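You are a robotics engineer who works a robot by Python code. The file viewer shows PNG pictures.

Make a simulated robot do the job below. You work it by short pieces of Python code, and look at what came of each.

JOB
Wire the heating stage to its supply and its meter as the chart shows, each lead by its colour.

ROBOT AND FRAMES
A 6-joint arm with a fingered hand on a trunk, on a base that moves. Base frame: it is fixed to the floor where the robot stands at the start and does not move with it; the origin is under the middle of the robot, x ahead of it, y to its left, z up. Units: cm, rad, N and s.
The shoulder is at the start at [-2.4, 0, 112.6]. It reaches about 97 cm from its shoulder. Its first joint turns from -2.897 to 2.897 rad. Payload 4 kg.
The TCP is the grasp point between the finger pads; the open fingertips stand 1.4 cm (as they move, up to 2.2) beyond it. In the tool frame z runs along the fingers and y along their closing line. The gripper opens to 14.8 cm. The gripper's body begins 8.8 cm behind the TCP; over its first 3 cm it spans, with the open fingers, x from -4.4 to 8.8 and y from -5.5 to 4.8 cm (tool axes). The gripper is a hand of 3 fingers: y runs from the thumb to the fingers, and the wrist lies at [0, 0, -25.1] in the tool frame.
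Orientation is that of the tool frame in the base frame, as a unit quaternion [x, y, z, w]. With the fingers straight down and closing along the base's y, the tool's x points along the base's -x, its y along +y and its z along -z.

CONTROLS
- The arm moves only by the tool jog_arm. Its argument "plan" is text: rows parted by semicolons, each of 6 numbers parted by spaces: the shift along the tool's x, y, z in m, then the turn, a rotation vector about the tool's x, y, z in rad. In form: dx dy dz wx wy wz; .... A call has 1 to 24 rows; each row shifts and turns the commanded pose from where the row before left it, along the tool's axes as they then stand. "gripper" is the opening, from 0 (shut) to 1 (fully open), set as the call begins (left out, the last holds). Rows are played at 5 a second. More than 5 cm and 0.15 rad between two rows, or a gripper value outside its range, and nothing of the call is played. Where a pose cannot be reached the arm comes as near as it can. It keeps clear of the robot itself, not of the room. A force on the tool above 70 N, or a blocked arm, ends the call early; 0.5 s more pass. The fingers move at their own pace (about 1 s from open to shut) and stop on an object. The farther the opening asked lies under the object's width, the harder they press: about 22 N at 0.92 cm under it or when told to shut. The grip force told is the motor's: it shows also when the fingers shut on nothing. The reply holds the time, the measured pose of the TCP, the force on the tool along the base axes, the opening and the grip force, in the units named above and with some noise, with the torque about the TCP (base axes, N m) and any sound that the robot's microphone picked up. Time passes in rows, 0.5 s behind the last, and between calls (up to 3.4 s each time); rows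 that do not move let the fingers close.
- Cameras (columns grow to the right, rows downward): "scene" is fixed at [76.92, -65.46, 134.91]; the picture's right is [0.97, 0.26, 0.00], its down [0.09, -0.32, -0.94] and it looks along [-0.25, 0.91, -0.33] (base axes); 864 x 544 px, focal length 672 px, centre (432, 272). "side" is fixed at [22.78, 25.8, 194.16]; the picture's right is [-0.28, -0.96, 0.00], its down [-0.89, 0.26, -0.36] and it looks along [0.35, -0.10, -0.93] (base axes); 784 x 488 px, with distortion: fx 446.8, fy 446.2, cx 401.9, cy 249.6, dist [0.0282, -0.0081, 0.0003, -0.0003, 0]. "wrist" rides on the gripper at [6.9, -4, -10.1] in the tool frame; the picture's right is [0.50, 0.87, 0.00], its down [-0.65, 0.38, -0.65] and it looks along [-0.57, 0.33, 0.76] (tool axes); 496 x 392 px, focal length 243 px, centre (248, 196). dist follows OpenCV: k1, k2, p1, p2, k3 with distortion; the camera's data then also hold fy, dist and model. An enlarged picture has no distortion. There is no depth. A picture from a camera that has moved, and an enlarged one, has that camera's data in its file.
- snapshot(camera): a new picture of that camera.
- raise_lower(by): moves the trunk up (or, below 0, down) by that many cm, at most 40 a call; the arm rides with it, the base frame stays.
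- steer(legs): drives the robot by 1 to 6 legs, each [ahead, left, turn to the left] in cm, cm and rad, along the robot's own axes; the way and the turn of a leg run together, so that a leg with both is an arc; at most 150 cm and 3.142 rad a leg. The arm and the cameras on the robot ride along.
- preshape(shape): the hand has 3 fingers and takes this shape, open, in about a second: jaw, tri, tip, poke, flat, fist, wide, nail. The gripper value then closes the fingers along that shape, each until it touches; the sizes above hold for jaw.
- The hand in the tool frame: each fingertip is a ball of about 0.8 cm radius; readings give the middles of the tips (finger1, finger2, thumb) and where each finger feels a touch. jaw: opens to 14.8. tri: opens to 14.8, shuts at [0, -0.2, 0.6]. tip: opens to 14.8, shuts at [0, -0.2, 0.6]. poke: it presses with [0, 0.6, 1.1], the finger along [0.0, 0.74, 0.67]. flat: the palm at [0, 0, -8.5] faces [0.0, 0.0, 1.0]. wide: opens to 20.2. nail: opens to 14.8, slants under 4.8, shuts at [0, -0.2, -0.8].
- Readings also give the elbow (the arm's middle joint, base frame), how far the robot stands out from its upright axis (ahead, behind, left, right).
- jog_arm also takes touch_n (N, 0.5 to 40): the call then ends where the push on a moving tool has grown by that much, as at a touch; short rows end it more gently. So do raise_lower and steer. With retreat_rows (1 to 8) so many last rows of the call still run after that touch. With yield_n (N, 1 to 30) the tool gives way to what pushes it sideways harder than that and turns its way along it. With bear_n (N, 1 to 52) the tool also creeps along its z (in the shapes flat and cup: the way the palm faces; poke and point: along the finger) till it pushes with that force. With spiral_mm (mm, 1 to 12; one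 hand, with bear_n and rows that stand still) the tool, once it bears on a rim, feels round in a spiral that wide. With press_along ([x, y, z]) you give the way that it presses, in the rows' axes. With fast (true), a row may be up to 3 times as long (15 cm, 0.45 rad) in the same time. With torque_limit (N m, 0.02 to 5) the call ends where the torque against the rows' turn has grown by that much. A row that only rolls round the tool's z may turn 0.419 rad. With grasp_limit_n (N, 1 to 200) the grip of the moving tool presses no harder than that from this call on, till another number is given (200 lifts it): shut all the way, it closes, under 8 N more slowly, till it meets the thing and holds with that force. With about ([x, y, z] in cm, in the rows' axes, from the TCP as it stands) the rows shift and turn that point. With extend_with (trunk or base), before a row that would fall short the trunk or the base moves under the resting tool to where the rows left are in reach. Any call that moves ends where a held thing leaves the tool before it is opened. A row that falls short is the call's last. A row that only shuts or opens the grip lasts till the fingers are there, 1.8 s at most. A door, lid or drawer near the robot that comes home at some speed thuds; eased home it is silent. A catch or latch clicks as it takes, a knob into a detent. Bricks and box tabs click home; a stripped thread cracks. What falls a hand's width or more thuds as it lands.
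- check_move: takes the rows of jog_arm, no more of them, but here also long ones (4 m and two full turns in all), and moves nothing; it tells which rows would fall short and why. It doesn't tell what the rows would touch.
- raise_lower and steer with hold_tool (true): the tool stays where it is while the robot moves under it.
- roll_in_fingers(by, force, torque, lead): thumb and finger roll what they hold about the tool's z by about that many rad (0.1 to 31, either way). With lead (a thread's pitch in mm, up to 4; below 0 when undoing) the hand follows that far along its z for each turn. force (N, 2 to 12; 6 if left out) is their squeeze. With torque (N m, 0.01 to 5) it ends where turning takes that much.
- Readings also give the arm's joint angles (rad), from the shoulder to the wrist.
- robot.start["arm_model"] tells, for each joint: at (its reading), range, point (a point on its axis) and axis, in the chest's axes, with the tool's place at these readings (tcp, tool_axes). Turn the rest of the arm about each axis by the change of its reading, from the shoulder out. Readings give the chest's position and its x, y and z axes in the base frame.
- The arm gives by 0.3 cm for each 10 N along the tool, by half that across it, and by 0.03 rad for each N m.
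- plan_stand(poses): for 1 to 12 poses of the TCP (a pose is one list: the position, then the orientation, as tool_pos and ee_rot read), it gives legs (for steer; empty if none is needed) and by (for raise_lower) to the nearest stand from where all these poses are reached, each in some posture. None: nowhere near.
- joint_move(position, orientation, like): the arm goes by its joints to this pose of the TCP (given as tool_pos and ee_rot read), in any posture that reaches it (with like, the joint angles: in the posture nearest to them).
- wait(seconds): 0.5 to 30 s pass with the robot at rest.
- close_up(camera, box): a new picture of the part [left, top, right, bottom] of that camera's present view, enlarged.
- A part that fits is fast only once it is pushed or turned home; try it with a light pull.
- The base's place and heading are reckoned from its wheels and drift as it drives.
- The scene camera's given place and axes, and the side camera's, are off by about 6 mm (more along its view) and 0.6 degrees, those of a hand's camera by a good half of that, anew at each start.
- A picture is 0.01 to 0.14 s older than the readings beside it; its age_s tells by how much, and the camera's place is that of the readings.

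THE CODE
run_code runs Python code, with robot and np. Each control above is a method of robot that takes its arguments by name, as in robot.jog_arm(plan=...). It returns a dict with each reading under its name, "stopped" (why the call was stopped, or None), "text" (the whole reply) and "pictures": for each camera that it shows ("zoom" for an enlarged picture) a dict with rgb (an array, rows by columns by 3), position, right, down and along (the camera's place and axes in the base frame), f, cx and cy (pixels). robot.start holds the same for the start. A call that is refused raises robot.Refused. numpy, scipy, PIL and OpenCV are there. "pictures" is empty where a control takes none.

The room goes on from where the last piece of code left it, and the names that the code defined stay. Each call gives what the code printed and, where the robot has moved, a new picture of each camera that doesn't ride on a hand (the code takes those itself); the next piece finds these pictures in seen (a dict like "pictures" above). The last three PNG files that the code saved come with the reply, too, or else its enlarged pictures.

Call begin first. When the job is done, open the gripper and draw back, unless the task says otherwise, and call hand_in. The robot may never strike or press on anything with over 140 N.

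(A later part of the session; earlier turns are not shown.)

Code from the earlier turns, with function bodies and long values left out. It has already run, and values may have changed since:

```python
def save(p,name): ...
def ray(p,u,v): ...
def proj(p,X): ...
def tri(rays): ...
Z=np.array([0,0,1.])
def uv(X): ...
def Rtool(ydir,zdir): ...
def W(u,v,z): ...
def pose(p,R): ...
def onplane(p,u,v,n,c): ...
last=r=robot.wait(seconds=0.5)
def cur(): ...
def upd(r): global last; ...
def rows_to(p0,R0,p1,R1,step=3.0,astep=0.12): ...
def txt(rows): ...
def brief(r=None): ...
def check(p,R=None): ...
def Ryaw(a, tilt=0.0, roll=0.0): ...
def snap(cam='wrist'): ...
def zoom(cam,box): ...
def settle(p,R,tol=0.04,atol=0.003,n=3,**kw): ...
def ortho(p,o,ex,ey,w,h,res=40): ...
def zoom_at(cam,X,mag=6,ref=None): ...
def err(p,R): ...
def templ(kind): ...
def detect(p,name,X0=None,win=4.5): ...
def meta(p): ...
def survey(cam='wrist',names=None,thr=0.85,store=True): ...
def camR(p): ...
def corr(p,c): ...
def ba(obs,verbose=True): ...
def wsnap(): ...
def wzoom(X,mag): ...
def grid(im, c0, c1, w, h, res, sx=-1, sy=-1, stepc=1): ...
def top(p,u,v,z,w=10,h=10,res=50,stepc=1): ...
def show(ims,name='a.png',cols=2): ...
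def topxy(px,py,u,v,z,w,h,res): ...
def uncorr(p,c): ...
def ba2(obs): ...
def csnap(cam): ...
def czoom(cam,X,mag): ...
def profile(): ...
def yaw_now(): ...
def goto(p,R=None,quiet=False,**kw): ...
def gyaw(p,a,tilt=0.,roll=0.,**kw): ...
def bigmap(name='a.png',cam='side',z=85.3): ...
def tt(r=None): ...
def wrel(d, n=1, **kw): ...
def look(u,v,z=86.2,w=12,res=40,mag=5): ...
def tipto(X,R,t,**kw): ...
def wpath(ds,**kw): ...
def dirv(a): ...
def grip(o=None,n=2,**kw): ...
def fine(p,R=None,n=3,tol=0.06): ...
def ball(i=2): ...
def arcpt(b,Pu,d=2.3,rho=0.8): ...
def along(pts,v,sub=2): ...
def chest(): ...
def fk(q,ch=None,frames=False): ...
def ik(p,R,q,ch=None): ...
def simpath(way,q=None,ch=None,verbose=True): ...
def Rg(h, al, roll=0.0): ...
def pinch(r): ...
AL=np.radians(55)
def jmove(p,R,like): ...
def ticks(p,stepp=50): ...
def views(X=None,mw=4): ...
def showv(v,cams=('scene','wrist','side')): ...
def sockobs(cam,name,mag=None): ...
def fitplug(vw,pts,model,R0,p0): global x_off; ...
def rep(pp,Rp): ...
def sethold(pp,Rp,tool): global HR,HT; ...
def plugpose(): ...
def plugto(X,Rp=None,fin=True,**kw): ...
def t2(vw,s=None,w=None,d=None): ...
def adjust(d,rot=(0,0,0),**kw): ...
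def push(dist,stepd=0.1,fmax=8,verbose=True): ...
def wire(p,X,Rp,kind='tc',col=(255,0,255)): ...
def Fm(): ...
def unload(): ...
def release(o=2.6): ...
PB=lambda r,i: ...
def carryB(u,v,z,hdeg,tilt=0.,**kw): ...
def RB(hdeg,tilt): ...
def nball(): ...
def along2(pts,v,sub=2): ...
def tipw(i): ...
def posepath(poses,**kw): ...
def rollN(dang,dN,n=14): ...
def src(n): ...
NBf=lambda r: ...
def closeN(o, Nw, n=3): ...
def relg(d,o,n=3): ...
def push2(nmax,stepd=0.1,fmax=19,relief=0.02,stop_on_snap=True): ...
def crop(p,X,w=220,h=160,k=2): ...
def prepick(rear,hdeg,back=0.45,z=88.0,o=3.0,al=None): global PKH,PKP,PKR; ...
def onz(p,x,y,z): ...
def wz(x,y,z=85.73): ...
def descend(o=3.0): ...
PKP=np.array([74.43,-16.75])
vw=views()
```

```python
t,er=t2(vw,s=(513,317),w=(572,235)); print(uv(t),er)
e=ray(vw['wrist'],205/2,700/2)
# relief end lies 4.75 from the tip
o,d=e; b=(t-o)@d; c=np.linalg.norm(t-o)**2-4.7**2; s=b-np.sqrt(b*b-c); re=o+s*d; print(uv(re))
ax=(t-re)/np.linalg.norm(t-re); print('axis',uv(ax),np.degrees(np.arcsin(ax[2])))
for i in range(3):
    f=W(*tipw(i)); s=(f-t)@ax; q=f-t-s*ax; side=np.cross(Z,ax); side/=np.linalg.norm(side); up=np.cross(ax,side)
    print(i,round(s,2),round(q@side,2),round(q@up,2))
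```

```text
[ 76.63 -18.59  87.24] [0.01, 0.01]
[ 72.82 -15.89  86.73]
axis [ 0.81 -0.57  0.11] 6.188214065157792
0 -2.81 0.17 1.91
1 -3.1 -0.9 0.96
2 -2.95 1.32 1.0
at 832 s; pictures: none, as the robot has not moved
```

```python
p0,R0=cur()
goto(p0+W(-1.5,1.1,-1.0),R0,step=0.4)
goto(p0+W(-1.5,1.1,-1.75),R0,step=0.1,touch_n=1.5); tt()
grip(3.0,3); tt()
wrel((0,0,1.2),3)
vw=views(); showv(vw,cams=('scene','wrist')); print([tipw(i) for i in range(3)])
```

```text
uvz [ 72.78 -15.24  87.73] F(uvz) [ 0.12 -0.49 -0.7 ] open 1.33 ff 6.2 stop None
uvz [ 72.6  -15.66  87.12] F(uvz) [ 0.66  0.26 -0.2 ] open 1.31 ff 5.0 stop stopped in row 9: the force on the tool changed by as much as was asked; the commanded pose now lies on the row's line, as far along as the tool got
uvz [ 72.6  -15.66  87.12] F [ 0.66  0.26 -0.2 ] | wrist_torque: [0.02, 0.0, -0.01] | opening: 1.31 | finger_force: 5.0 | fingertips: [[0.66, 0.45, 0.33], [-1.13, 0.6, 0.38], [0.06, -1.28, 0.5]] | touch: [-, [-0.99, 0.08, 0.6], [-0.37, -0.9, 0.65]] | stopped in row 9: the force on the tool changed by as much as was asked; the commanded pose now lies on the row's line, as far along as the tool got
uvz [ 72.56 -15.69  87.03] F [ 0.02 -0.21  1.7 ] | wrist_torque: [0.03, 0.03, 0.02] | opening: 2.99 | finger_force: 0.0 | fingertips: [[2.02, 1.14, 0.68], [-1.97, 1.19, 0.59], [-0.06, -2.23, 0.51]] | touch: [-, -, [-0.52, -2.34, 1.36]]
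[array([ 74.19, -16.82,  89.72]), array([ 71.29, -17.31,  86.91]), array([ 73.76, -13.94,  86.88])]
at 839 s; pictures: scene, side, a.png, b.png
```

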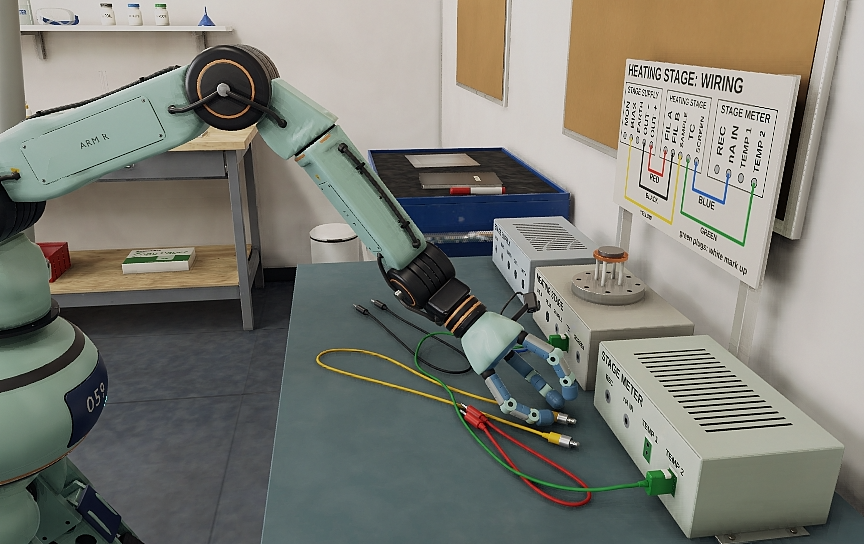

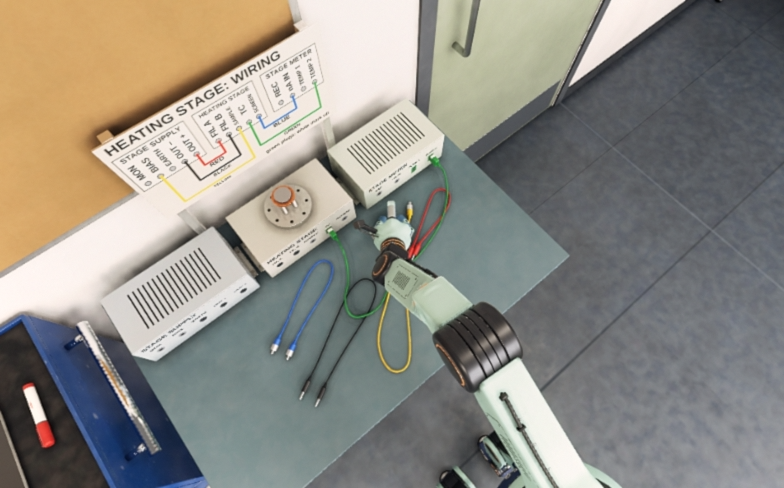

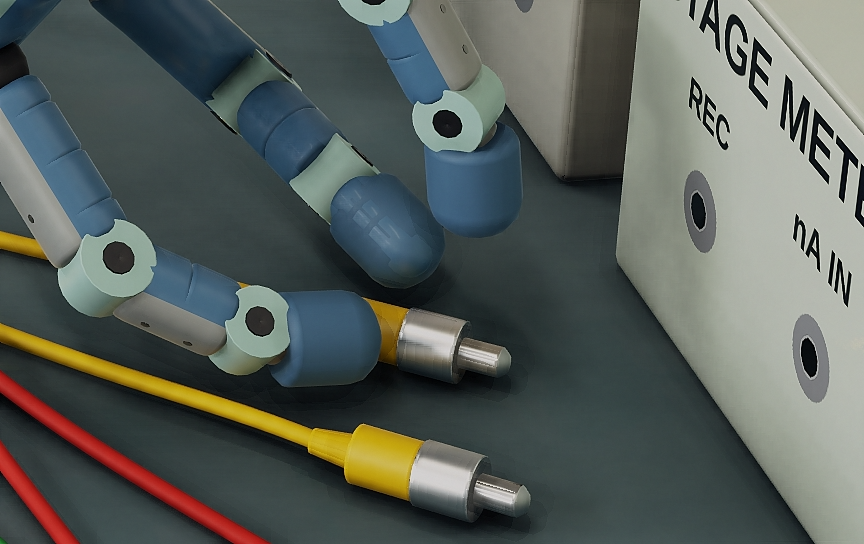

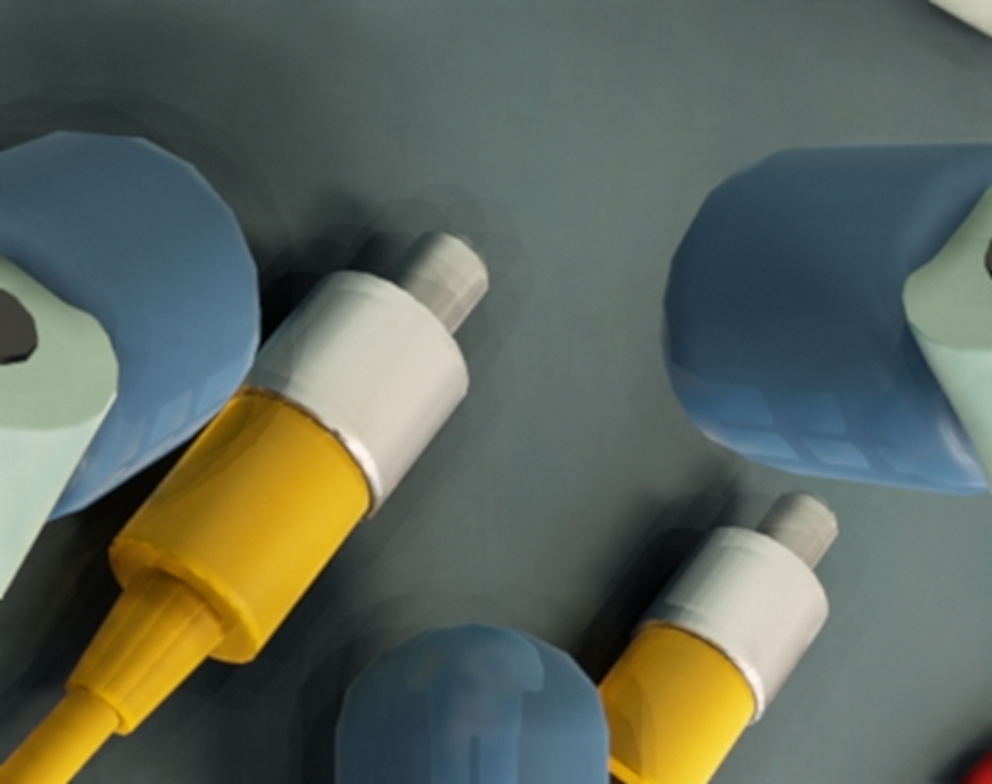

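```python
t,er=t2(vw,s=(505,361),w=(455,262)); print(uv(t),er)
t_=wz(455,262,85.55); e=wz(100,708,85.55); print(t_,e,np.degrees(np.arctan2(*(t_-e)[[1,0]])),np.linalg.norm(t_-e))
ps=czoom('side',W(73,-15.5,85.7),6)
```

```text
[ 75.03 -17.63  85.64] [0.09, 0.09]
[ 74.96 -17.67  85.55] [ 71.15 -14.61  85.55] -38.75778840774484 4.885063927924164
at 839 s; pictures: 1415_zoom.png
```

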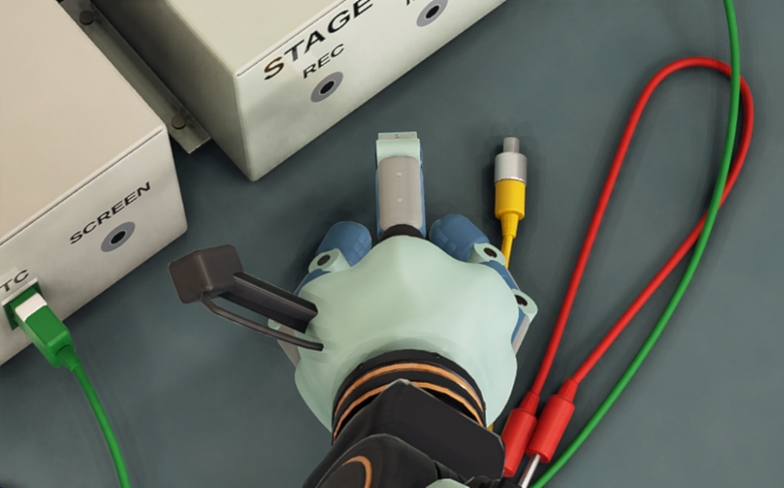

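```python
def pinchpt():
    ft=np.array(last['fingertips']); return (ft[1]+ft[2])/2
def lowpinch(P,hdeg,o0=2.1,o1=1.5,fz=3.5,al=None):
    al=AL if al is None else al
    R=Rg(np.radians(hdeg),al); r=(o0+1.6)/2
    tipto(W(P[0],P[1],87.0),R,pinch(r),step=0.5,quiet=True)
    grip(o0,3); pt=pinchpt()
    fine(W(P[0],P[1],86.9)-R@pt,R,n=2,tol=0.08)
    tipto(W(P[0],P[1],86.2),R,pt,step=0.2,quiet=True,touch_n=3)
    print('at',[tipw(i) for i in range(3)],last['stopped'])
    for i in range(10):
        wrel((0,0,-0.1),2); F=Fm()
        if F[2]>fz or (tipw(1)[2]+tipw(2)[2])/2<85.7: break
    tt(); print('down',[tipw(i) for i in range(3)])
    relg((0,0,-0.1),o1,2)
lowpinch((72.55,-15.7),-38)
vw=views(); showv(vw,cams=('scene','wrist'))
```

```text
at [array([ 73.96, -16.64,  88.28]), array([ 71.7 , -16.81,  86.11]), array([ 73.73, -14.41,  86.08])] None
uvz [ 72.65 -15.68  86.96] F [-1.37 -0.78  4.23] | wrist_torque: [0.07, -0.01, 0.0] | opening: 2.2 | finger_force: 0.0 | fingertips: [[1.52, 0.94, 0.64], [-1.65, 1.05, 0.55], [-0.03, -1.86, 0.54]] | touch: [-, -, [-0.49, -1.93, 1.55]]
down [array([ 73.84, -16.67,  88.06]), array([ 71.54, -17.01,  85.9 ]), array([ 73.55, -14.35,  85.87])]
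uvz [ 72.83 -15.69  86.68] F [-1.19  0.51  2.  ] | wrist_torque: [0.02, 0.0, 0.02] | opening: 1.54 | finger_force: 4.4 | fingertips: [[0.51, 0.34, 0.07], [-0.8, 0.8, 0.26], [-0.01, -1.24, 0.54]] | touch: [[0.22, 0.36, 0.87], [-0.8, 0.39, 0.55], [-0.38, -0.8, 0.62]]
    [array([ 73.13, -15.97,  87.14]), array([ 72.2 , -16.58,  86.29]), array([ 73.55, -14.9 ,  85.86])]
at 852 s; pictures: scene, side, a.png, b.png
```

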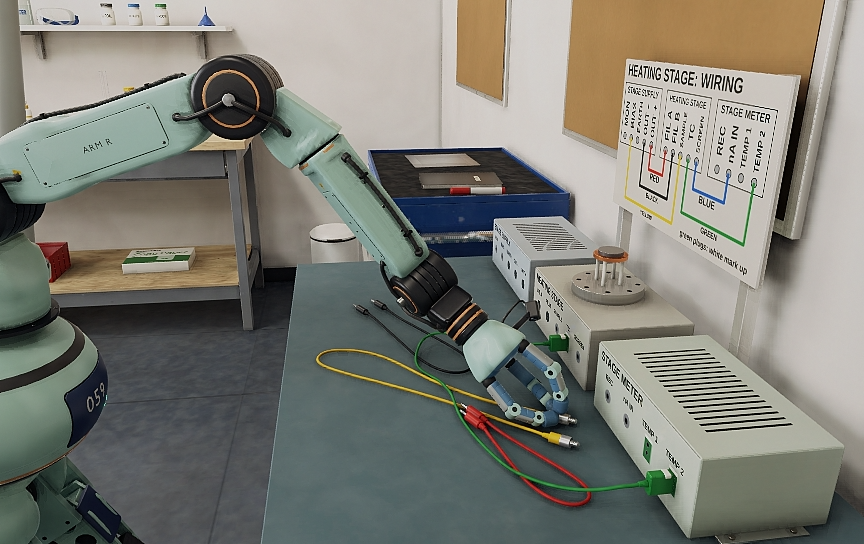

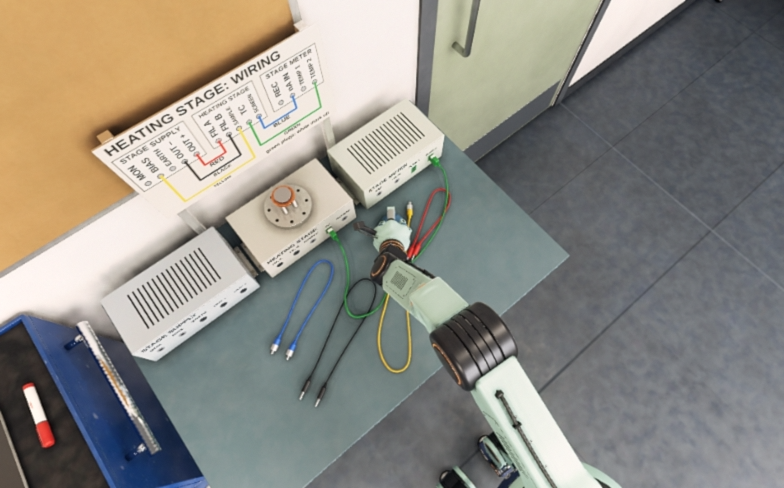

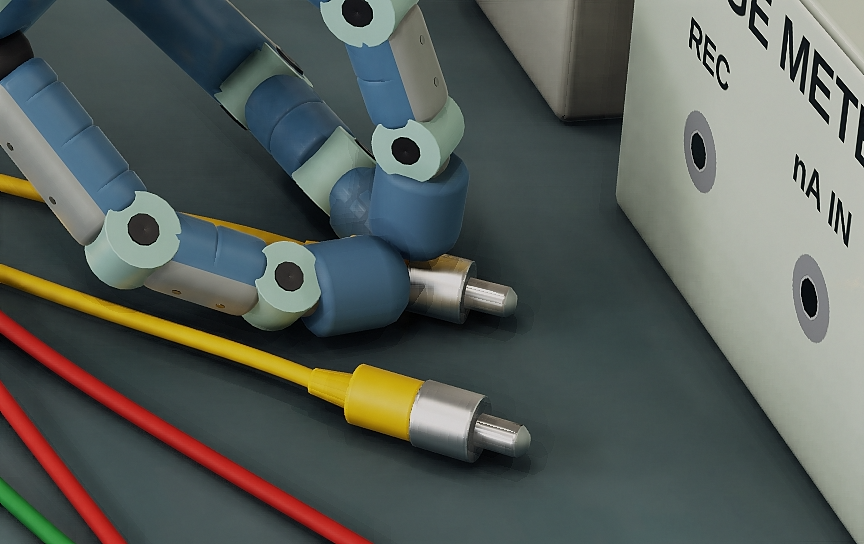

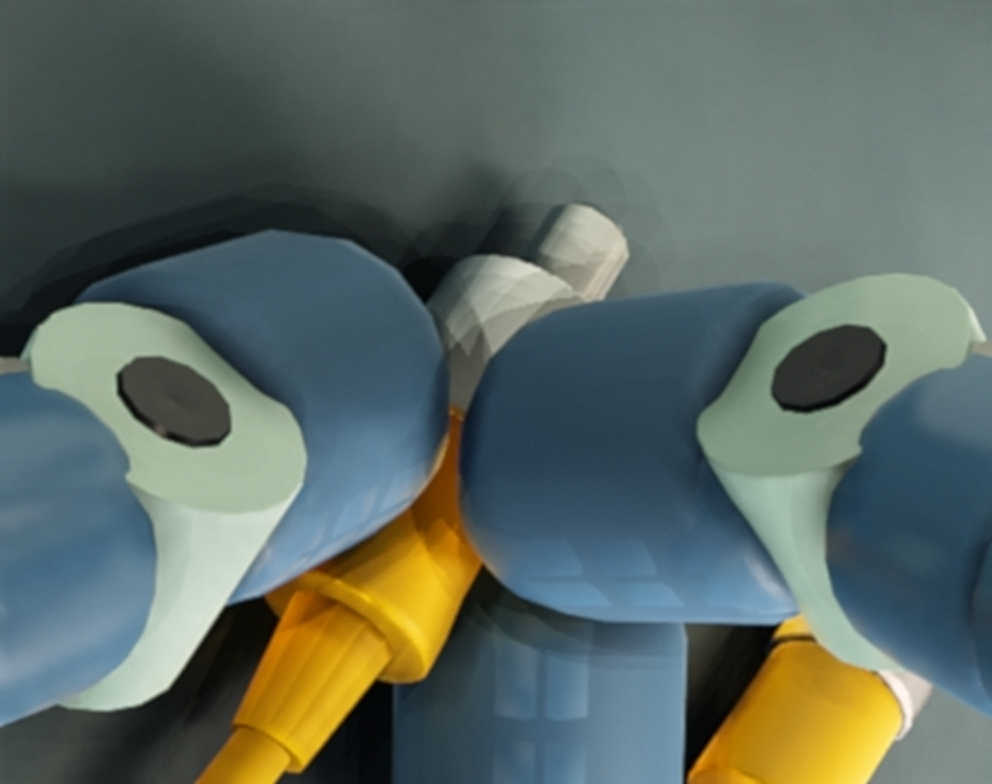

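```python
relg((0,0,0.25),3.0,2)
wrel((0,0,2.5),4)
grip(1.8,4); tt(); print([tipw(i) for i in range(3)])
vw=views(W(72.6,-15.7,86.5)); showv(vw,cams=('scene','wrist'))
```

```text
uvz [ 72.59 -15.89  87.15] F [-0.62 -1.69  6.2 ] | wrist_torque: [0.03, -0.03, 0.01] | opening: 3.25 | finger_force: 2.0 | fingertips: [[1.9, 1.1, 0.55], [-1.9, 1.19, 0.58], [0.01, -2.26, 0.35]] | touch: [-, -, [-0.45, -2.46, 1.41]]
    [array([ 73.93, -16.94,  88.63]), array([ 71.27, -17.37,  85.95]), array([ 73.51, -14.12,  86.04])]
uvz [ 72.72 -15.81  87.14] F [ 0.05 -0.15  0.37] | wrist_torque: [0.01, 0.01, 0.0] | opening: 1.91 | finger_force: 3.2 | fingertips: [[1.15, 0.71, 0.25], [-1.17, 0.74, 0.29], [0.0, -1.4, 0.39]] | touch: [-, [-1.15, -0.05, 0.62], [-0.63, -0.95, 0.59]]
[array([ 73.47, -16.45,  88.1 ]), array([ 71.86, -16.7 ,  86.45]), array([ 73.39, -14.8 ,  86.34])]
at 856 s; pictures: scene, side, a.png, b.png
```

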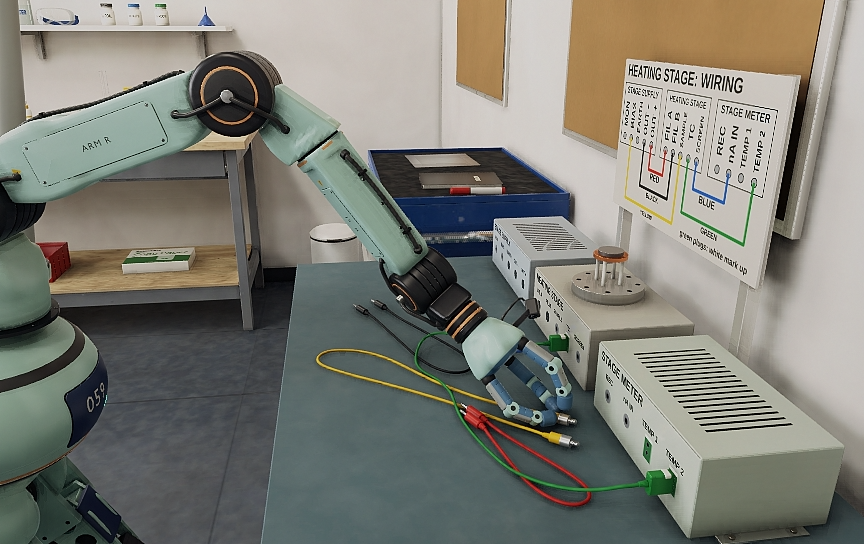

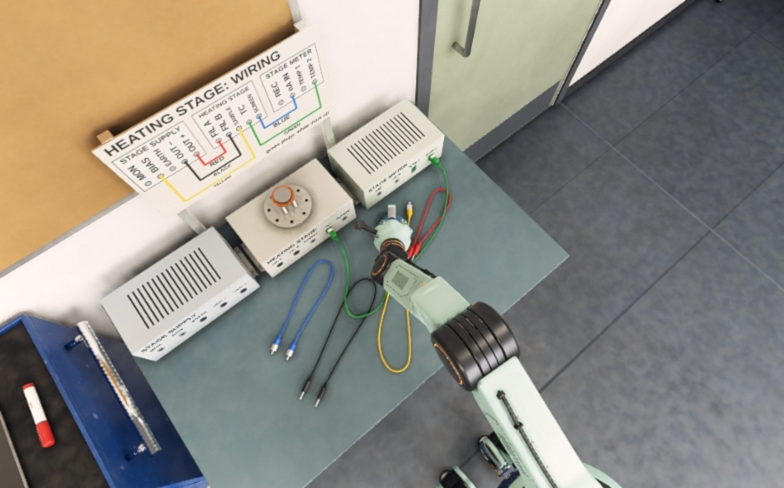

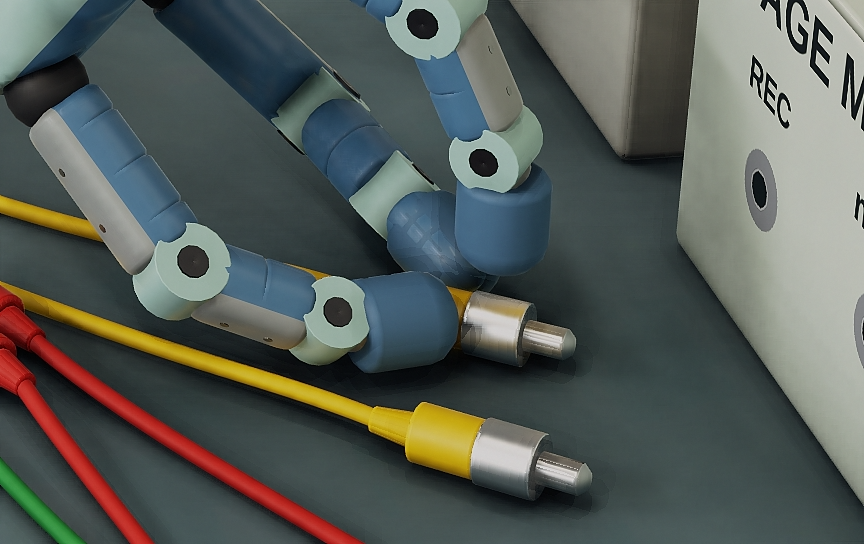

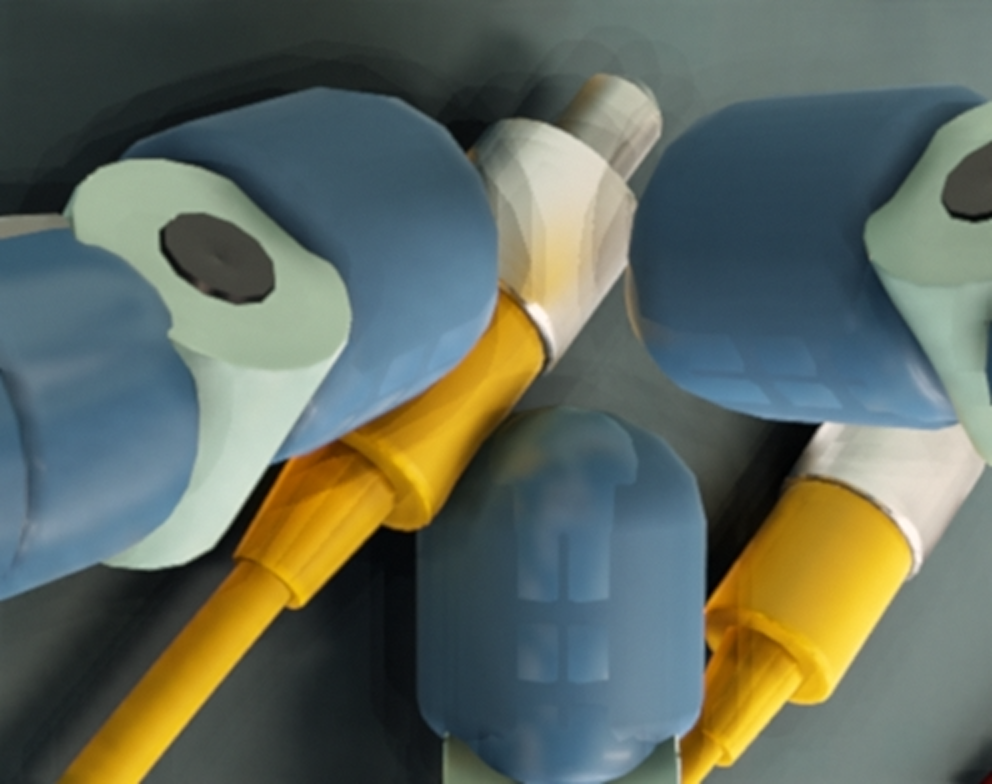

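```python
r=relg((0,0,0.1),3.0,2)
r=wrel((0,0,2.5),4); tt(r)
if r['stopped']: r=wrel((0,0,2.5),4); tt(r)
grip(1.8,4); tt(); print([tipw(i) for i in range(3)])
vw=views(W(72.6,-15.7,86.5)); showv(vw,cams=('scene','wrist'))
```

```text
uvz [ 72.61 -15.76  87.32] F [-0.39 -0.16  0.4 ] | wrist_torque: [-0.01, -0.01, -0.02] | opening: 2.93 | finger_force: 0.1 | fingertips: [[2.02, 1.11, 0.59], [-1.99, 1.14, 0.53], [0.0, -2.29, 0.6]]
    [array([ 74.07, -16.82,  88.87]), array([ 71.22, -17.18,  86.07]), array([ 73.69, -14.08,  86.04])]
uvz [ 72.7  -15.85  89.8 ] F [-0.09 -0.72 -0.3 ] | wrist_torque: [-0.03, 0.01, -0.01] | opening: 2.92 | finger_force: 0.1 | fingertips: [[2.02, 1.11, 0.59], [-1.99, 1.14, 0.53], [0.0, -2.29, 0.6]]
uvz [ 72.71 -15.85  89.75] F [-0.14 -0.12  0.  ] | wrist_torque: [0.02, -0.01, 0.0] | opening: 1.74 | finger_force: 0.0 | fingertips: [[1.49, 0.98, 0.66], [-1.5, 0.8, 0.52], [0.03, -1.74, 0.58]]
[array([ 73.89, -16.88,  90.83]), array([ 71.76, -16.93,  88.71]), array([ 73.64, -14.63,  88.73])]
at 860 s; pictures: scene, side, a.png, b.png
```

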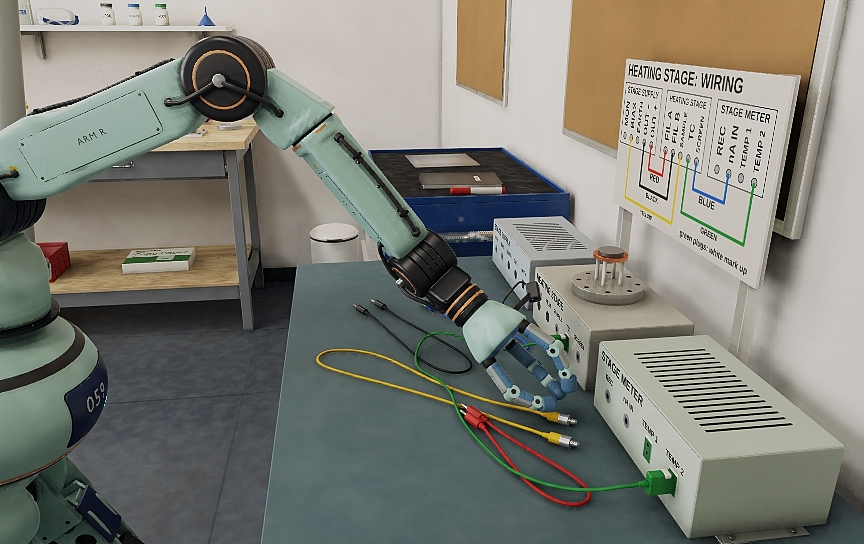

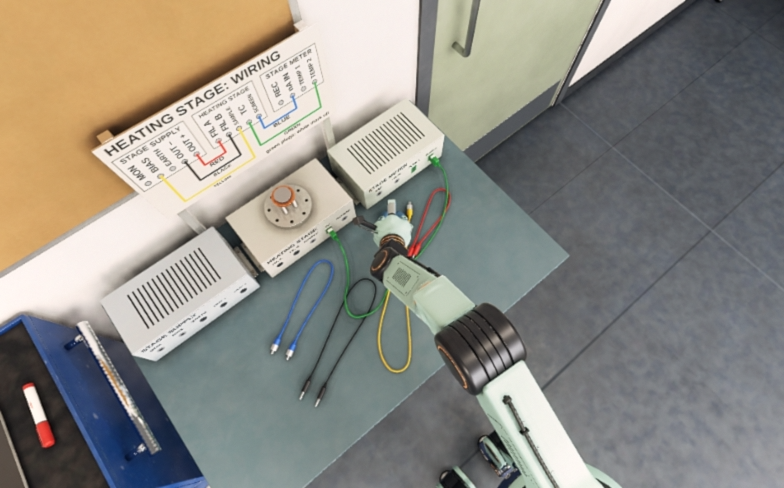

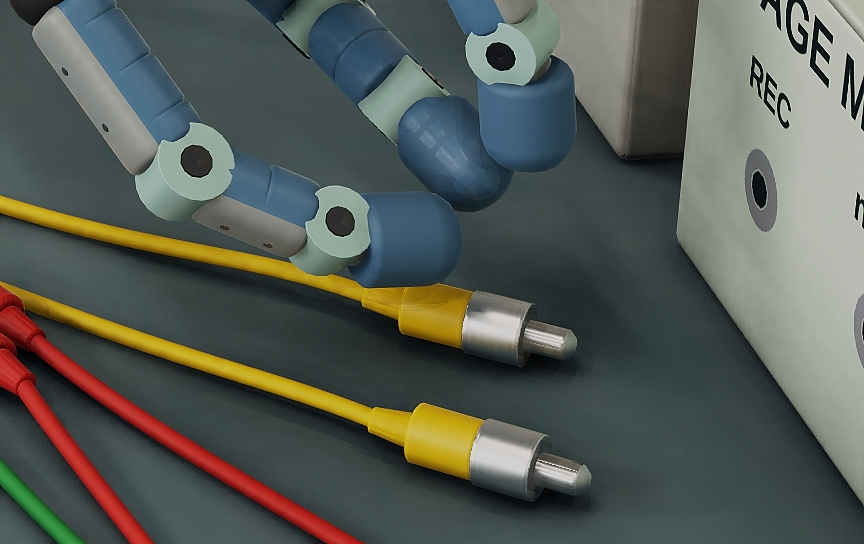

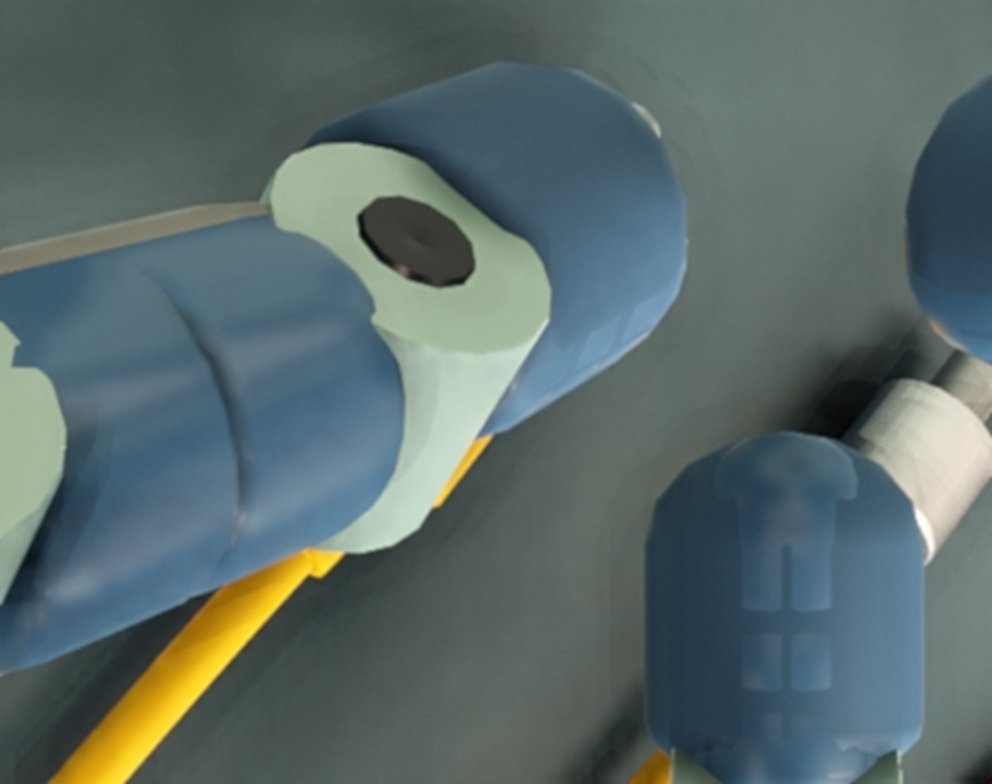

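```python
t=onz(vw['scene'],570,344,85.64); e=onz(vw['scene'],365,296,85.64); print(t,e,np.degrees(np.arctan2(*(t-e)[[1,0]])))
def lower(P,hdeg,fz=2.5,al=None,roll=2.0):
    al=AL if al is None else al
    R=Rg(np.radians(hdeg),al,np.radians(roll)); pt=pinchpt()
    tipto(W(P[0],P[1],87.2),R,pt,step=0.5,quiet=True)
    fine(W(P[0],P[1],87.0)-R@pt,R,n=2,tol=0.08)
    tipto(W(P[0],P[1],86.15),R,pt,step=0.12,quiet=True,touch_n=3)
    tt(); print('at',[tipw(i) for i in range(3)])
    for i in range(8):
        F=Fm()
        if F[2]>fz or (tipw(1)[2]+tipw(2)[2])/2<85.7: break
        wrel((0,0,-0.1),2)
    tt(); print('down',[tipw(i) for i in range(3)])
h=np.radians(-38)
P=t[:2]-3.05*np.array([np.cos(h),np.sin(h)]); print(P)
lower(P,-38)
vw=views(); showv(vw,cams=('scene','wrist'))
```

```text
[ 75.19 -17.75  85.64] [ 71.27 -15.15  85.64] -33.55820429456213
[ 72.79 -15.87]
uvz [ 72.85 -15.87  87.19] F [ 0.7  -0.41  1.  ] | wrist_torque: [-0.01, 0.01, -0.03] | opening: 1.74 | finger_force: 0.0 | fingertips: [[1.49, 0.98, 0.66], [-1.5, 0.8, 0.52], [0.03, -1.74, 0.58]]
at [array([ 73.99, -16.95,  88.27]), array([ 71.91, -16.92,  86.11]), array([ 73.81, -14.65,  86.22])]
uvz [ 72.85 -15.88  86.82] F [ 0.29 -0.18  4.05] | wrist_torque: [-0.01, 0.02, 0.03] | opening: 1.83 | finger_force: 0.0 | fingertips: [[1.49, 0.98, 0.66], [-1.39, 0.82, 0.55], [0.01, -1.71, 0.4]] | touch: [-, [-2.09, 0.8, 1.15], [-0.5, -1.77, 1.52]]
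down [array([ 73.99, -16.96,  87.9 ]), array([ 72.  , -16.96,  85.81]), array([ 73.67, -14.59,  85.95])]
at 870 s; pictures: scene, side, a.png, b.png
```

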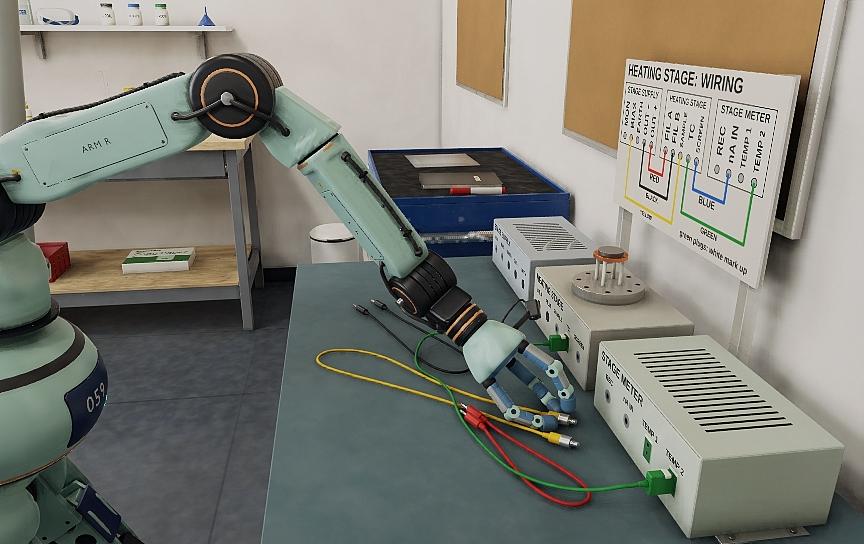

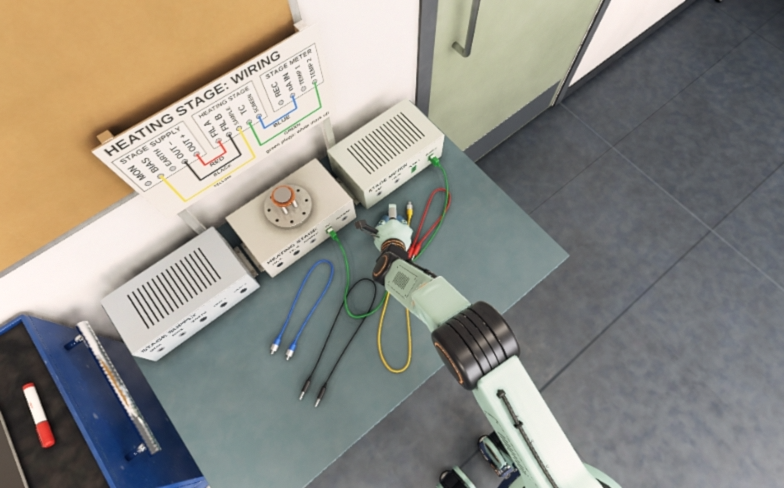

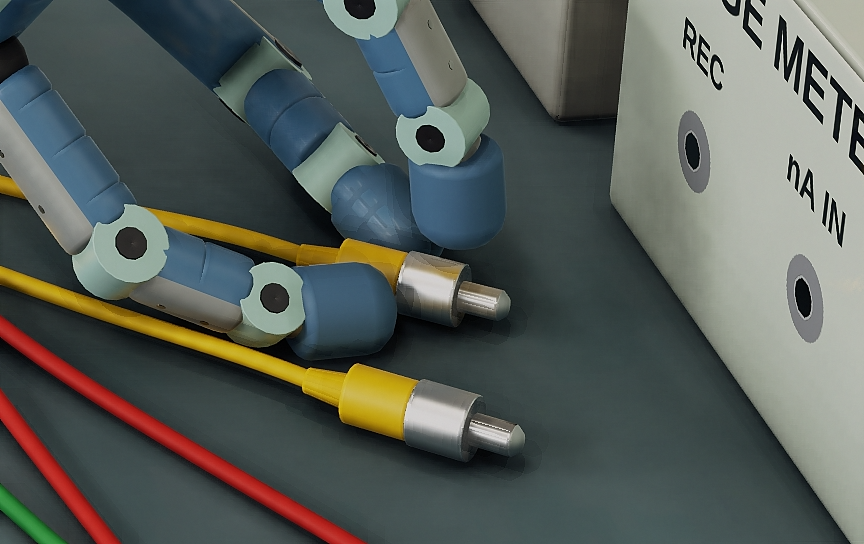

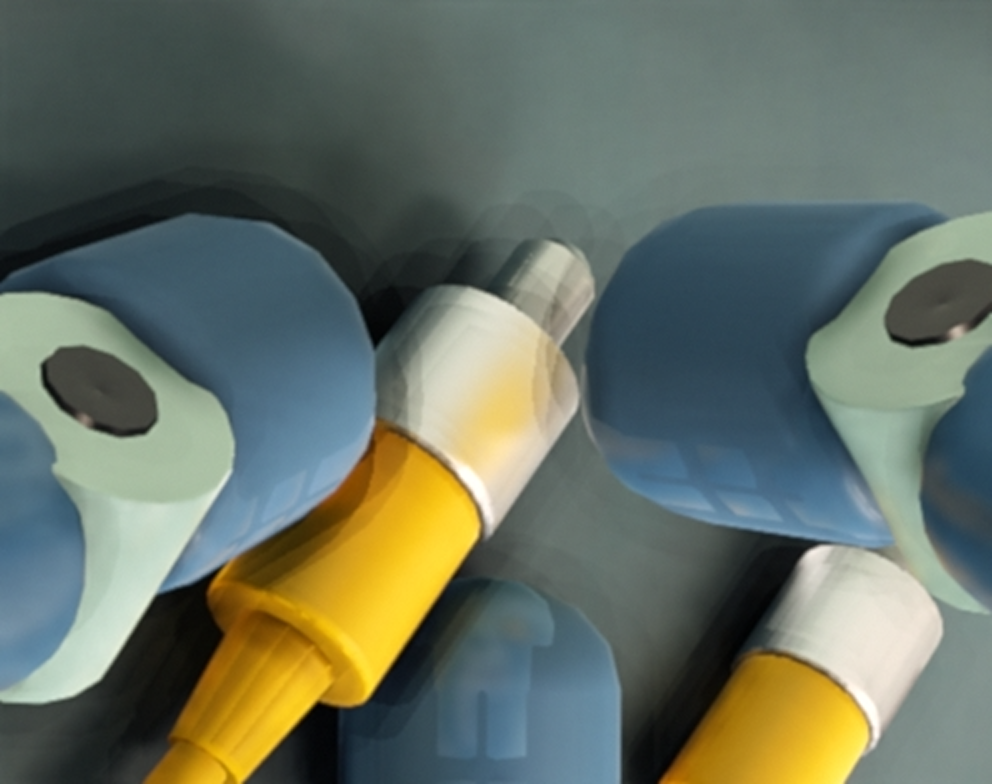

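```python
relg((0,0,-0.05),1.42,2)
r=wrel((0,0,0.6),4); tt(r)
r=wrel((0,0,1.0),4); tt(r)
vw=views(); showv(vw,cams=('scene','wrist'))
def holdrel(vw,tp,ep,L=4.7):
    t=tp; o,d=ray(vw['wrist'],ep[0]/2,ep[1]/2); b=(t-o)@d; c=np.linalg.norm(t-o)**2-L**2; s=b-np.sqrt(max(0,b*b-c)); return o+s*d
```

```text
uvz [ 72.82 -15.79  86.7 ] F [ 0.16 -0.39  0.1 ] | wrist_torque: [0.01, 0.02, -0.02] | opening: 1.64 | finger_force: 2.9 | fingertips: [[0.7, 0.44, 0.29], [-1.05, 0.76, 0.39], [-0.06, -1.39, 0.54]] | touch: [-, [-0.93, 0.17, 0.55], [-0.41, -1.01, 0.75]]
    [array([ 73.35, -16.27,  87.21]), array([ 72.12, -16.72,  86.  ]), array([ 73.58, -14.85,  85.82])]
uvz [ 72.79 -15.87  87.25] F [ 0.91  0.59 -0.2 ] | wrist_torque: [-0.01, 0.0, -0.03] | opening: 1.52 | finger_force: 2.2 | fingertips: [[0.93, 0.47, 0.37], [-1.23, 0.8, 0.46], [0.04, -1.48, 0.45]] | touch: [-, [-0.99, 0.19, 0.61], [-0.48, -0.96, 0.6]]
uvz [ 72.71 -15.88  88.33] F [ 0.17 -0.62 -0.2 ] | wrist_torque: [0.03, 0.01, -0.03] | opening: 1.35 | finger_force: 0.7 | fingertips: [[0.95, 0.49, 0.5], [-1.27, 0.85, 0.51], [-0.01, -1.48, 0.64]] | touch: [-, [-1.06, 0.14, 0.66], [-0.49, -1.02, 0.69]]
at 874 s; pictures: scene, side, a.png, b.png
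```

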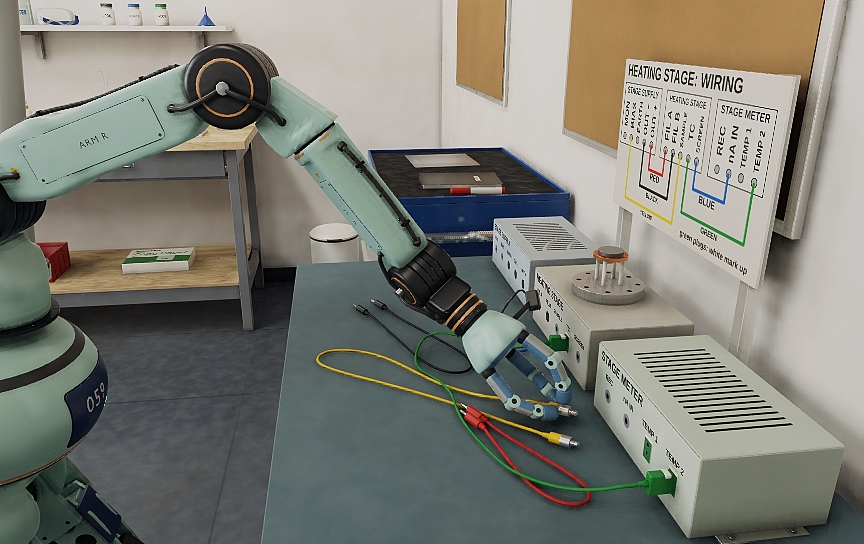

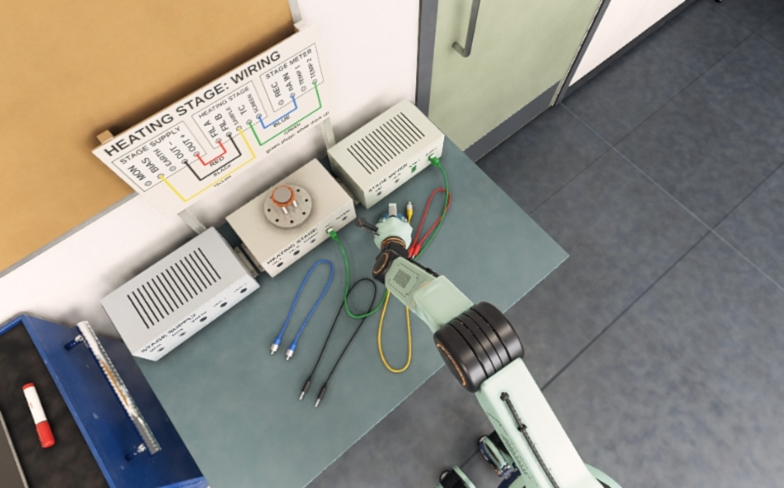

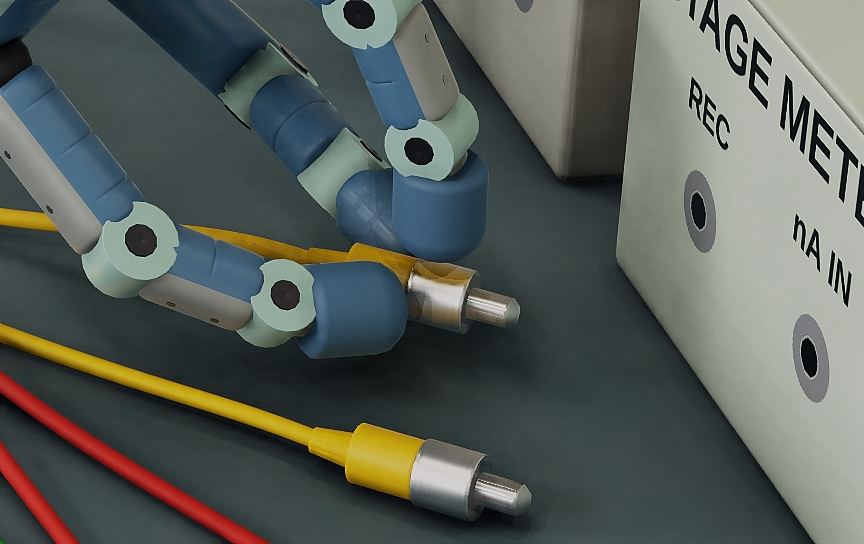

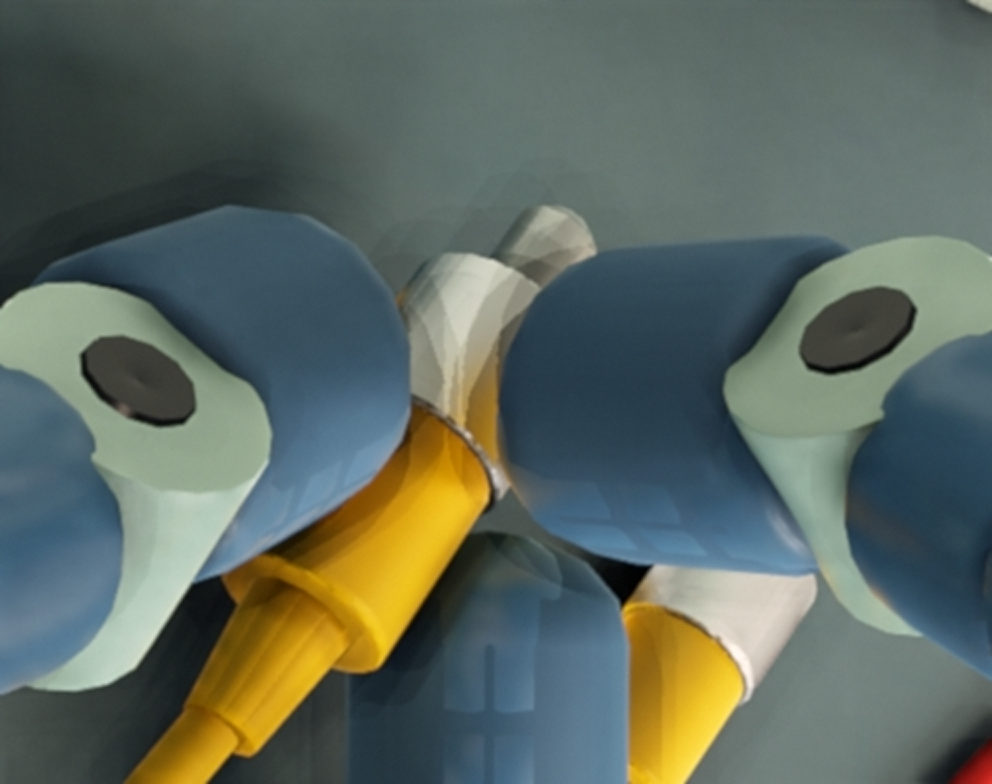

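```python
grip(1.1,3); tt()
for i in range(4):
    upd(robot.wait(seconds=4)); tt()
vw2=views(); showv(vw2,cams=('scene','wrist'))
```

```text
uvz [ 72.72 -15.88  88.33] F [-0.15  0.02  0.11] | wrist_torque: [-0.02, 0.02, -0.02] | opening: 1.19 | finger_force: 3.2 | fingertips: [[0.69, 0.36, 0.38], [-1.1, 0.82, 0.57], [0.0, -1.41, 0.61]] | touch: [-, [-1.02, 0.18, 0.65], [-0.39, -0.85, 0.67]]
uvz [ 72.72 -15.88  88.33] F [-0.05  0.06 -0.09] | wrist_torque: [-0.03, -0.01, -0.02] | opening: 1.31 | finger_force: 3.3 | fingertips: [[0.69, 0.36, 0.38], [-1.04, 0.7, 0.56], [-0.03, -1.41, 0.45]] | touch: [-, [-0.96, 0.26, 0.56], [-0.35, -1.02, 0.55]]
uvz [ 72.72 -15.88  88.33] F [ 0.16 -0.03 -0.31] | wrist_torque: [0.02, -0.05, 0.02] | opening: 1.31 | finger_force: 2.8 | fingertips: [[0.69, 0.36, 0.38], [-1.04, 0.7, 0.56], [-0.03, -1.41, 0.45]] | touch: [-, [-0.92, 0.2, 0.55], [-0.37, -1.01, 0.51]]
uvz [ 72.72 -15.88  88.33] F [ 0.08  0.03 -0.06] | wrist_torque: [0.0, -0.02, -0.02] | opening: 1.31 | finger_force: 3.4 | fingertips: [[0.69, 0.36, 0.38], [-1.04, 0.7, 0.56], [-0.03, -1.41, 0.45]] | touch: [-, [-1.04, 0.15, 0.6], [-0.38, -1.08, 0.67]]
uvz [ 72.72 -15.88  88.33] F [ 0.06  0.03 -0.21] | wrist_torque: [-0.01, 0.03, 0.01] | opening: 1.31 | finger_force: 3.1 | fingertips: [[0.69, 0.36, 0.38], [-1.04, 0.7, 0.56], [-0.03, -1.41, 0.45]] | touch: [-, [-1.01, 0.06, 0.55], [-0.42, -0.99, 0.65]]
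at 891 s; pictures: scene, side, a.png, b.png
```

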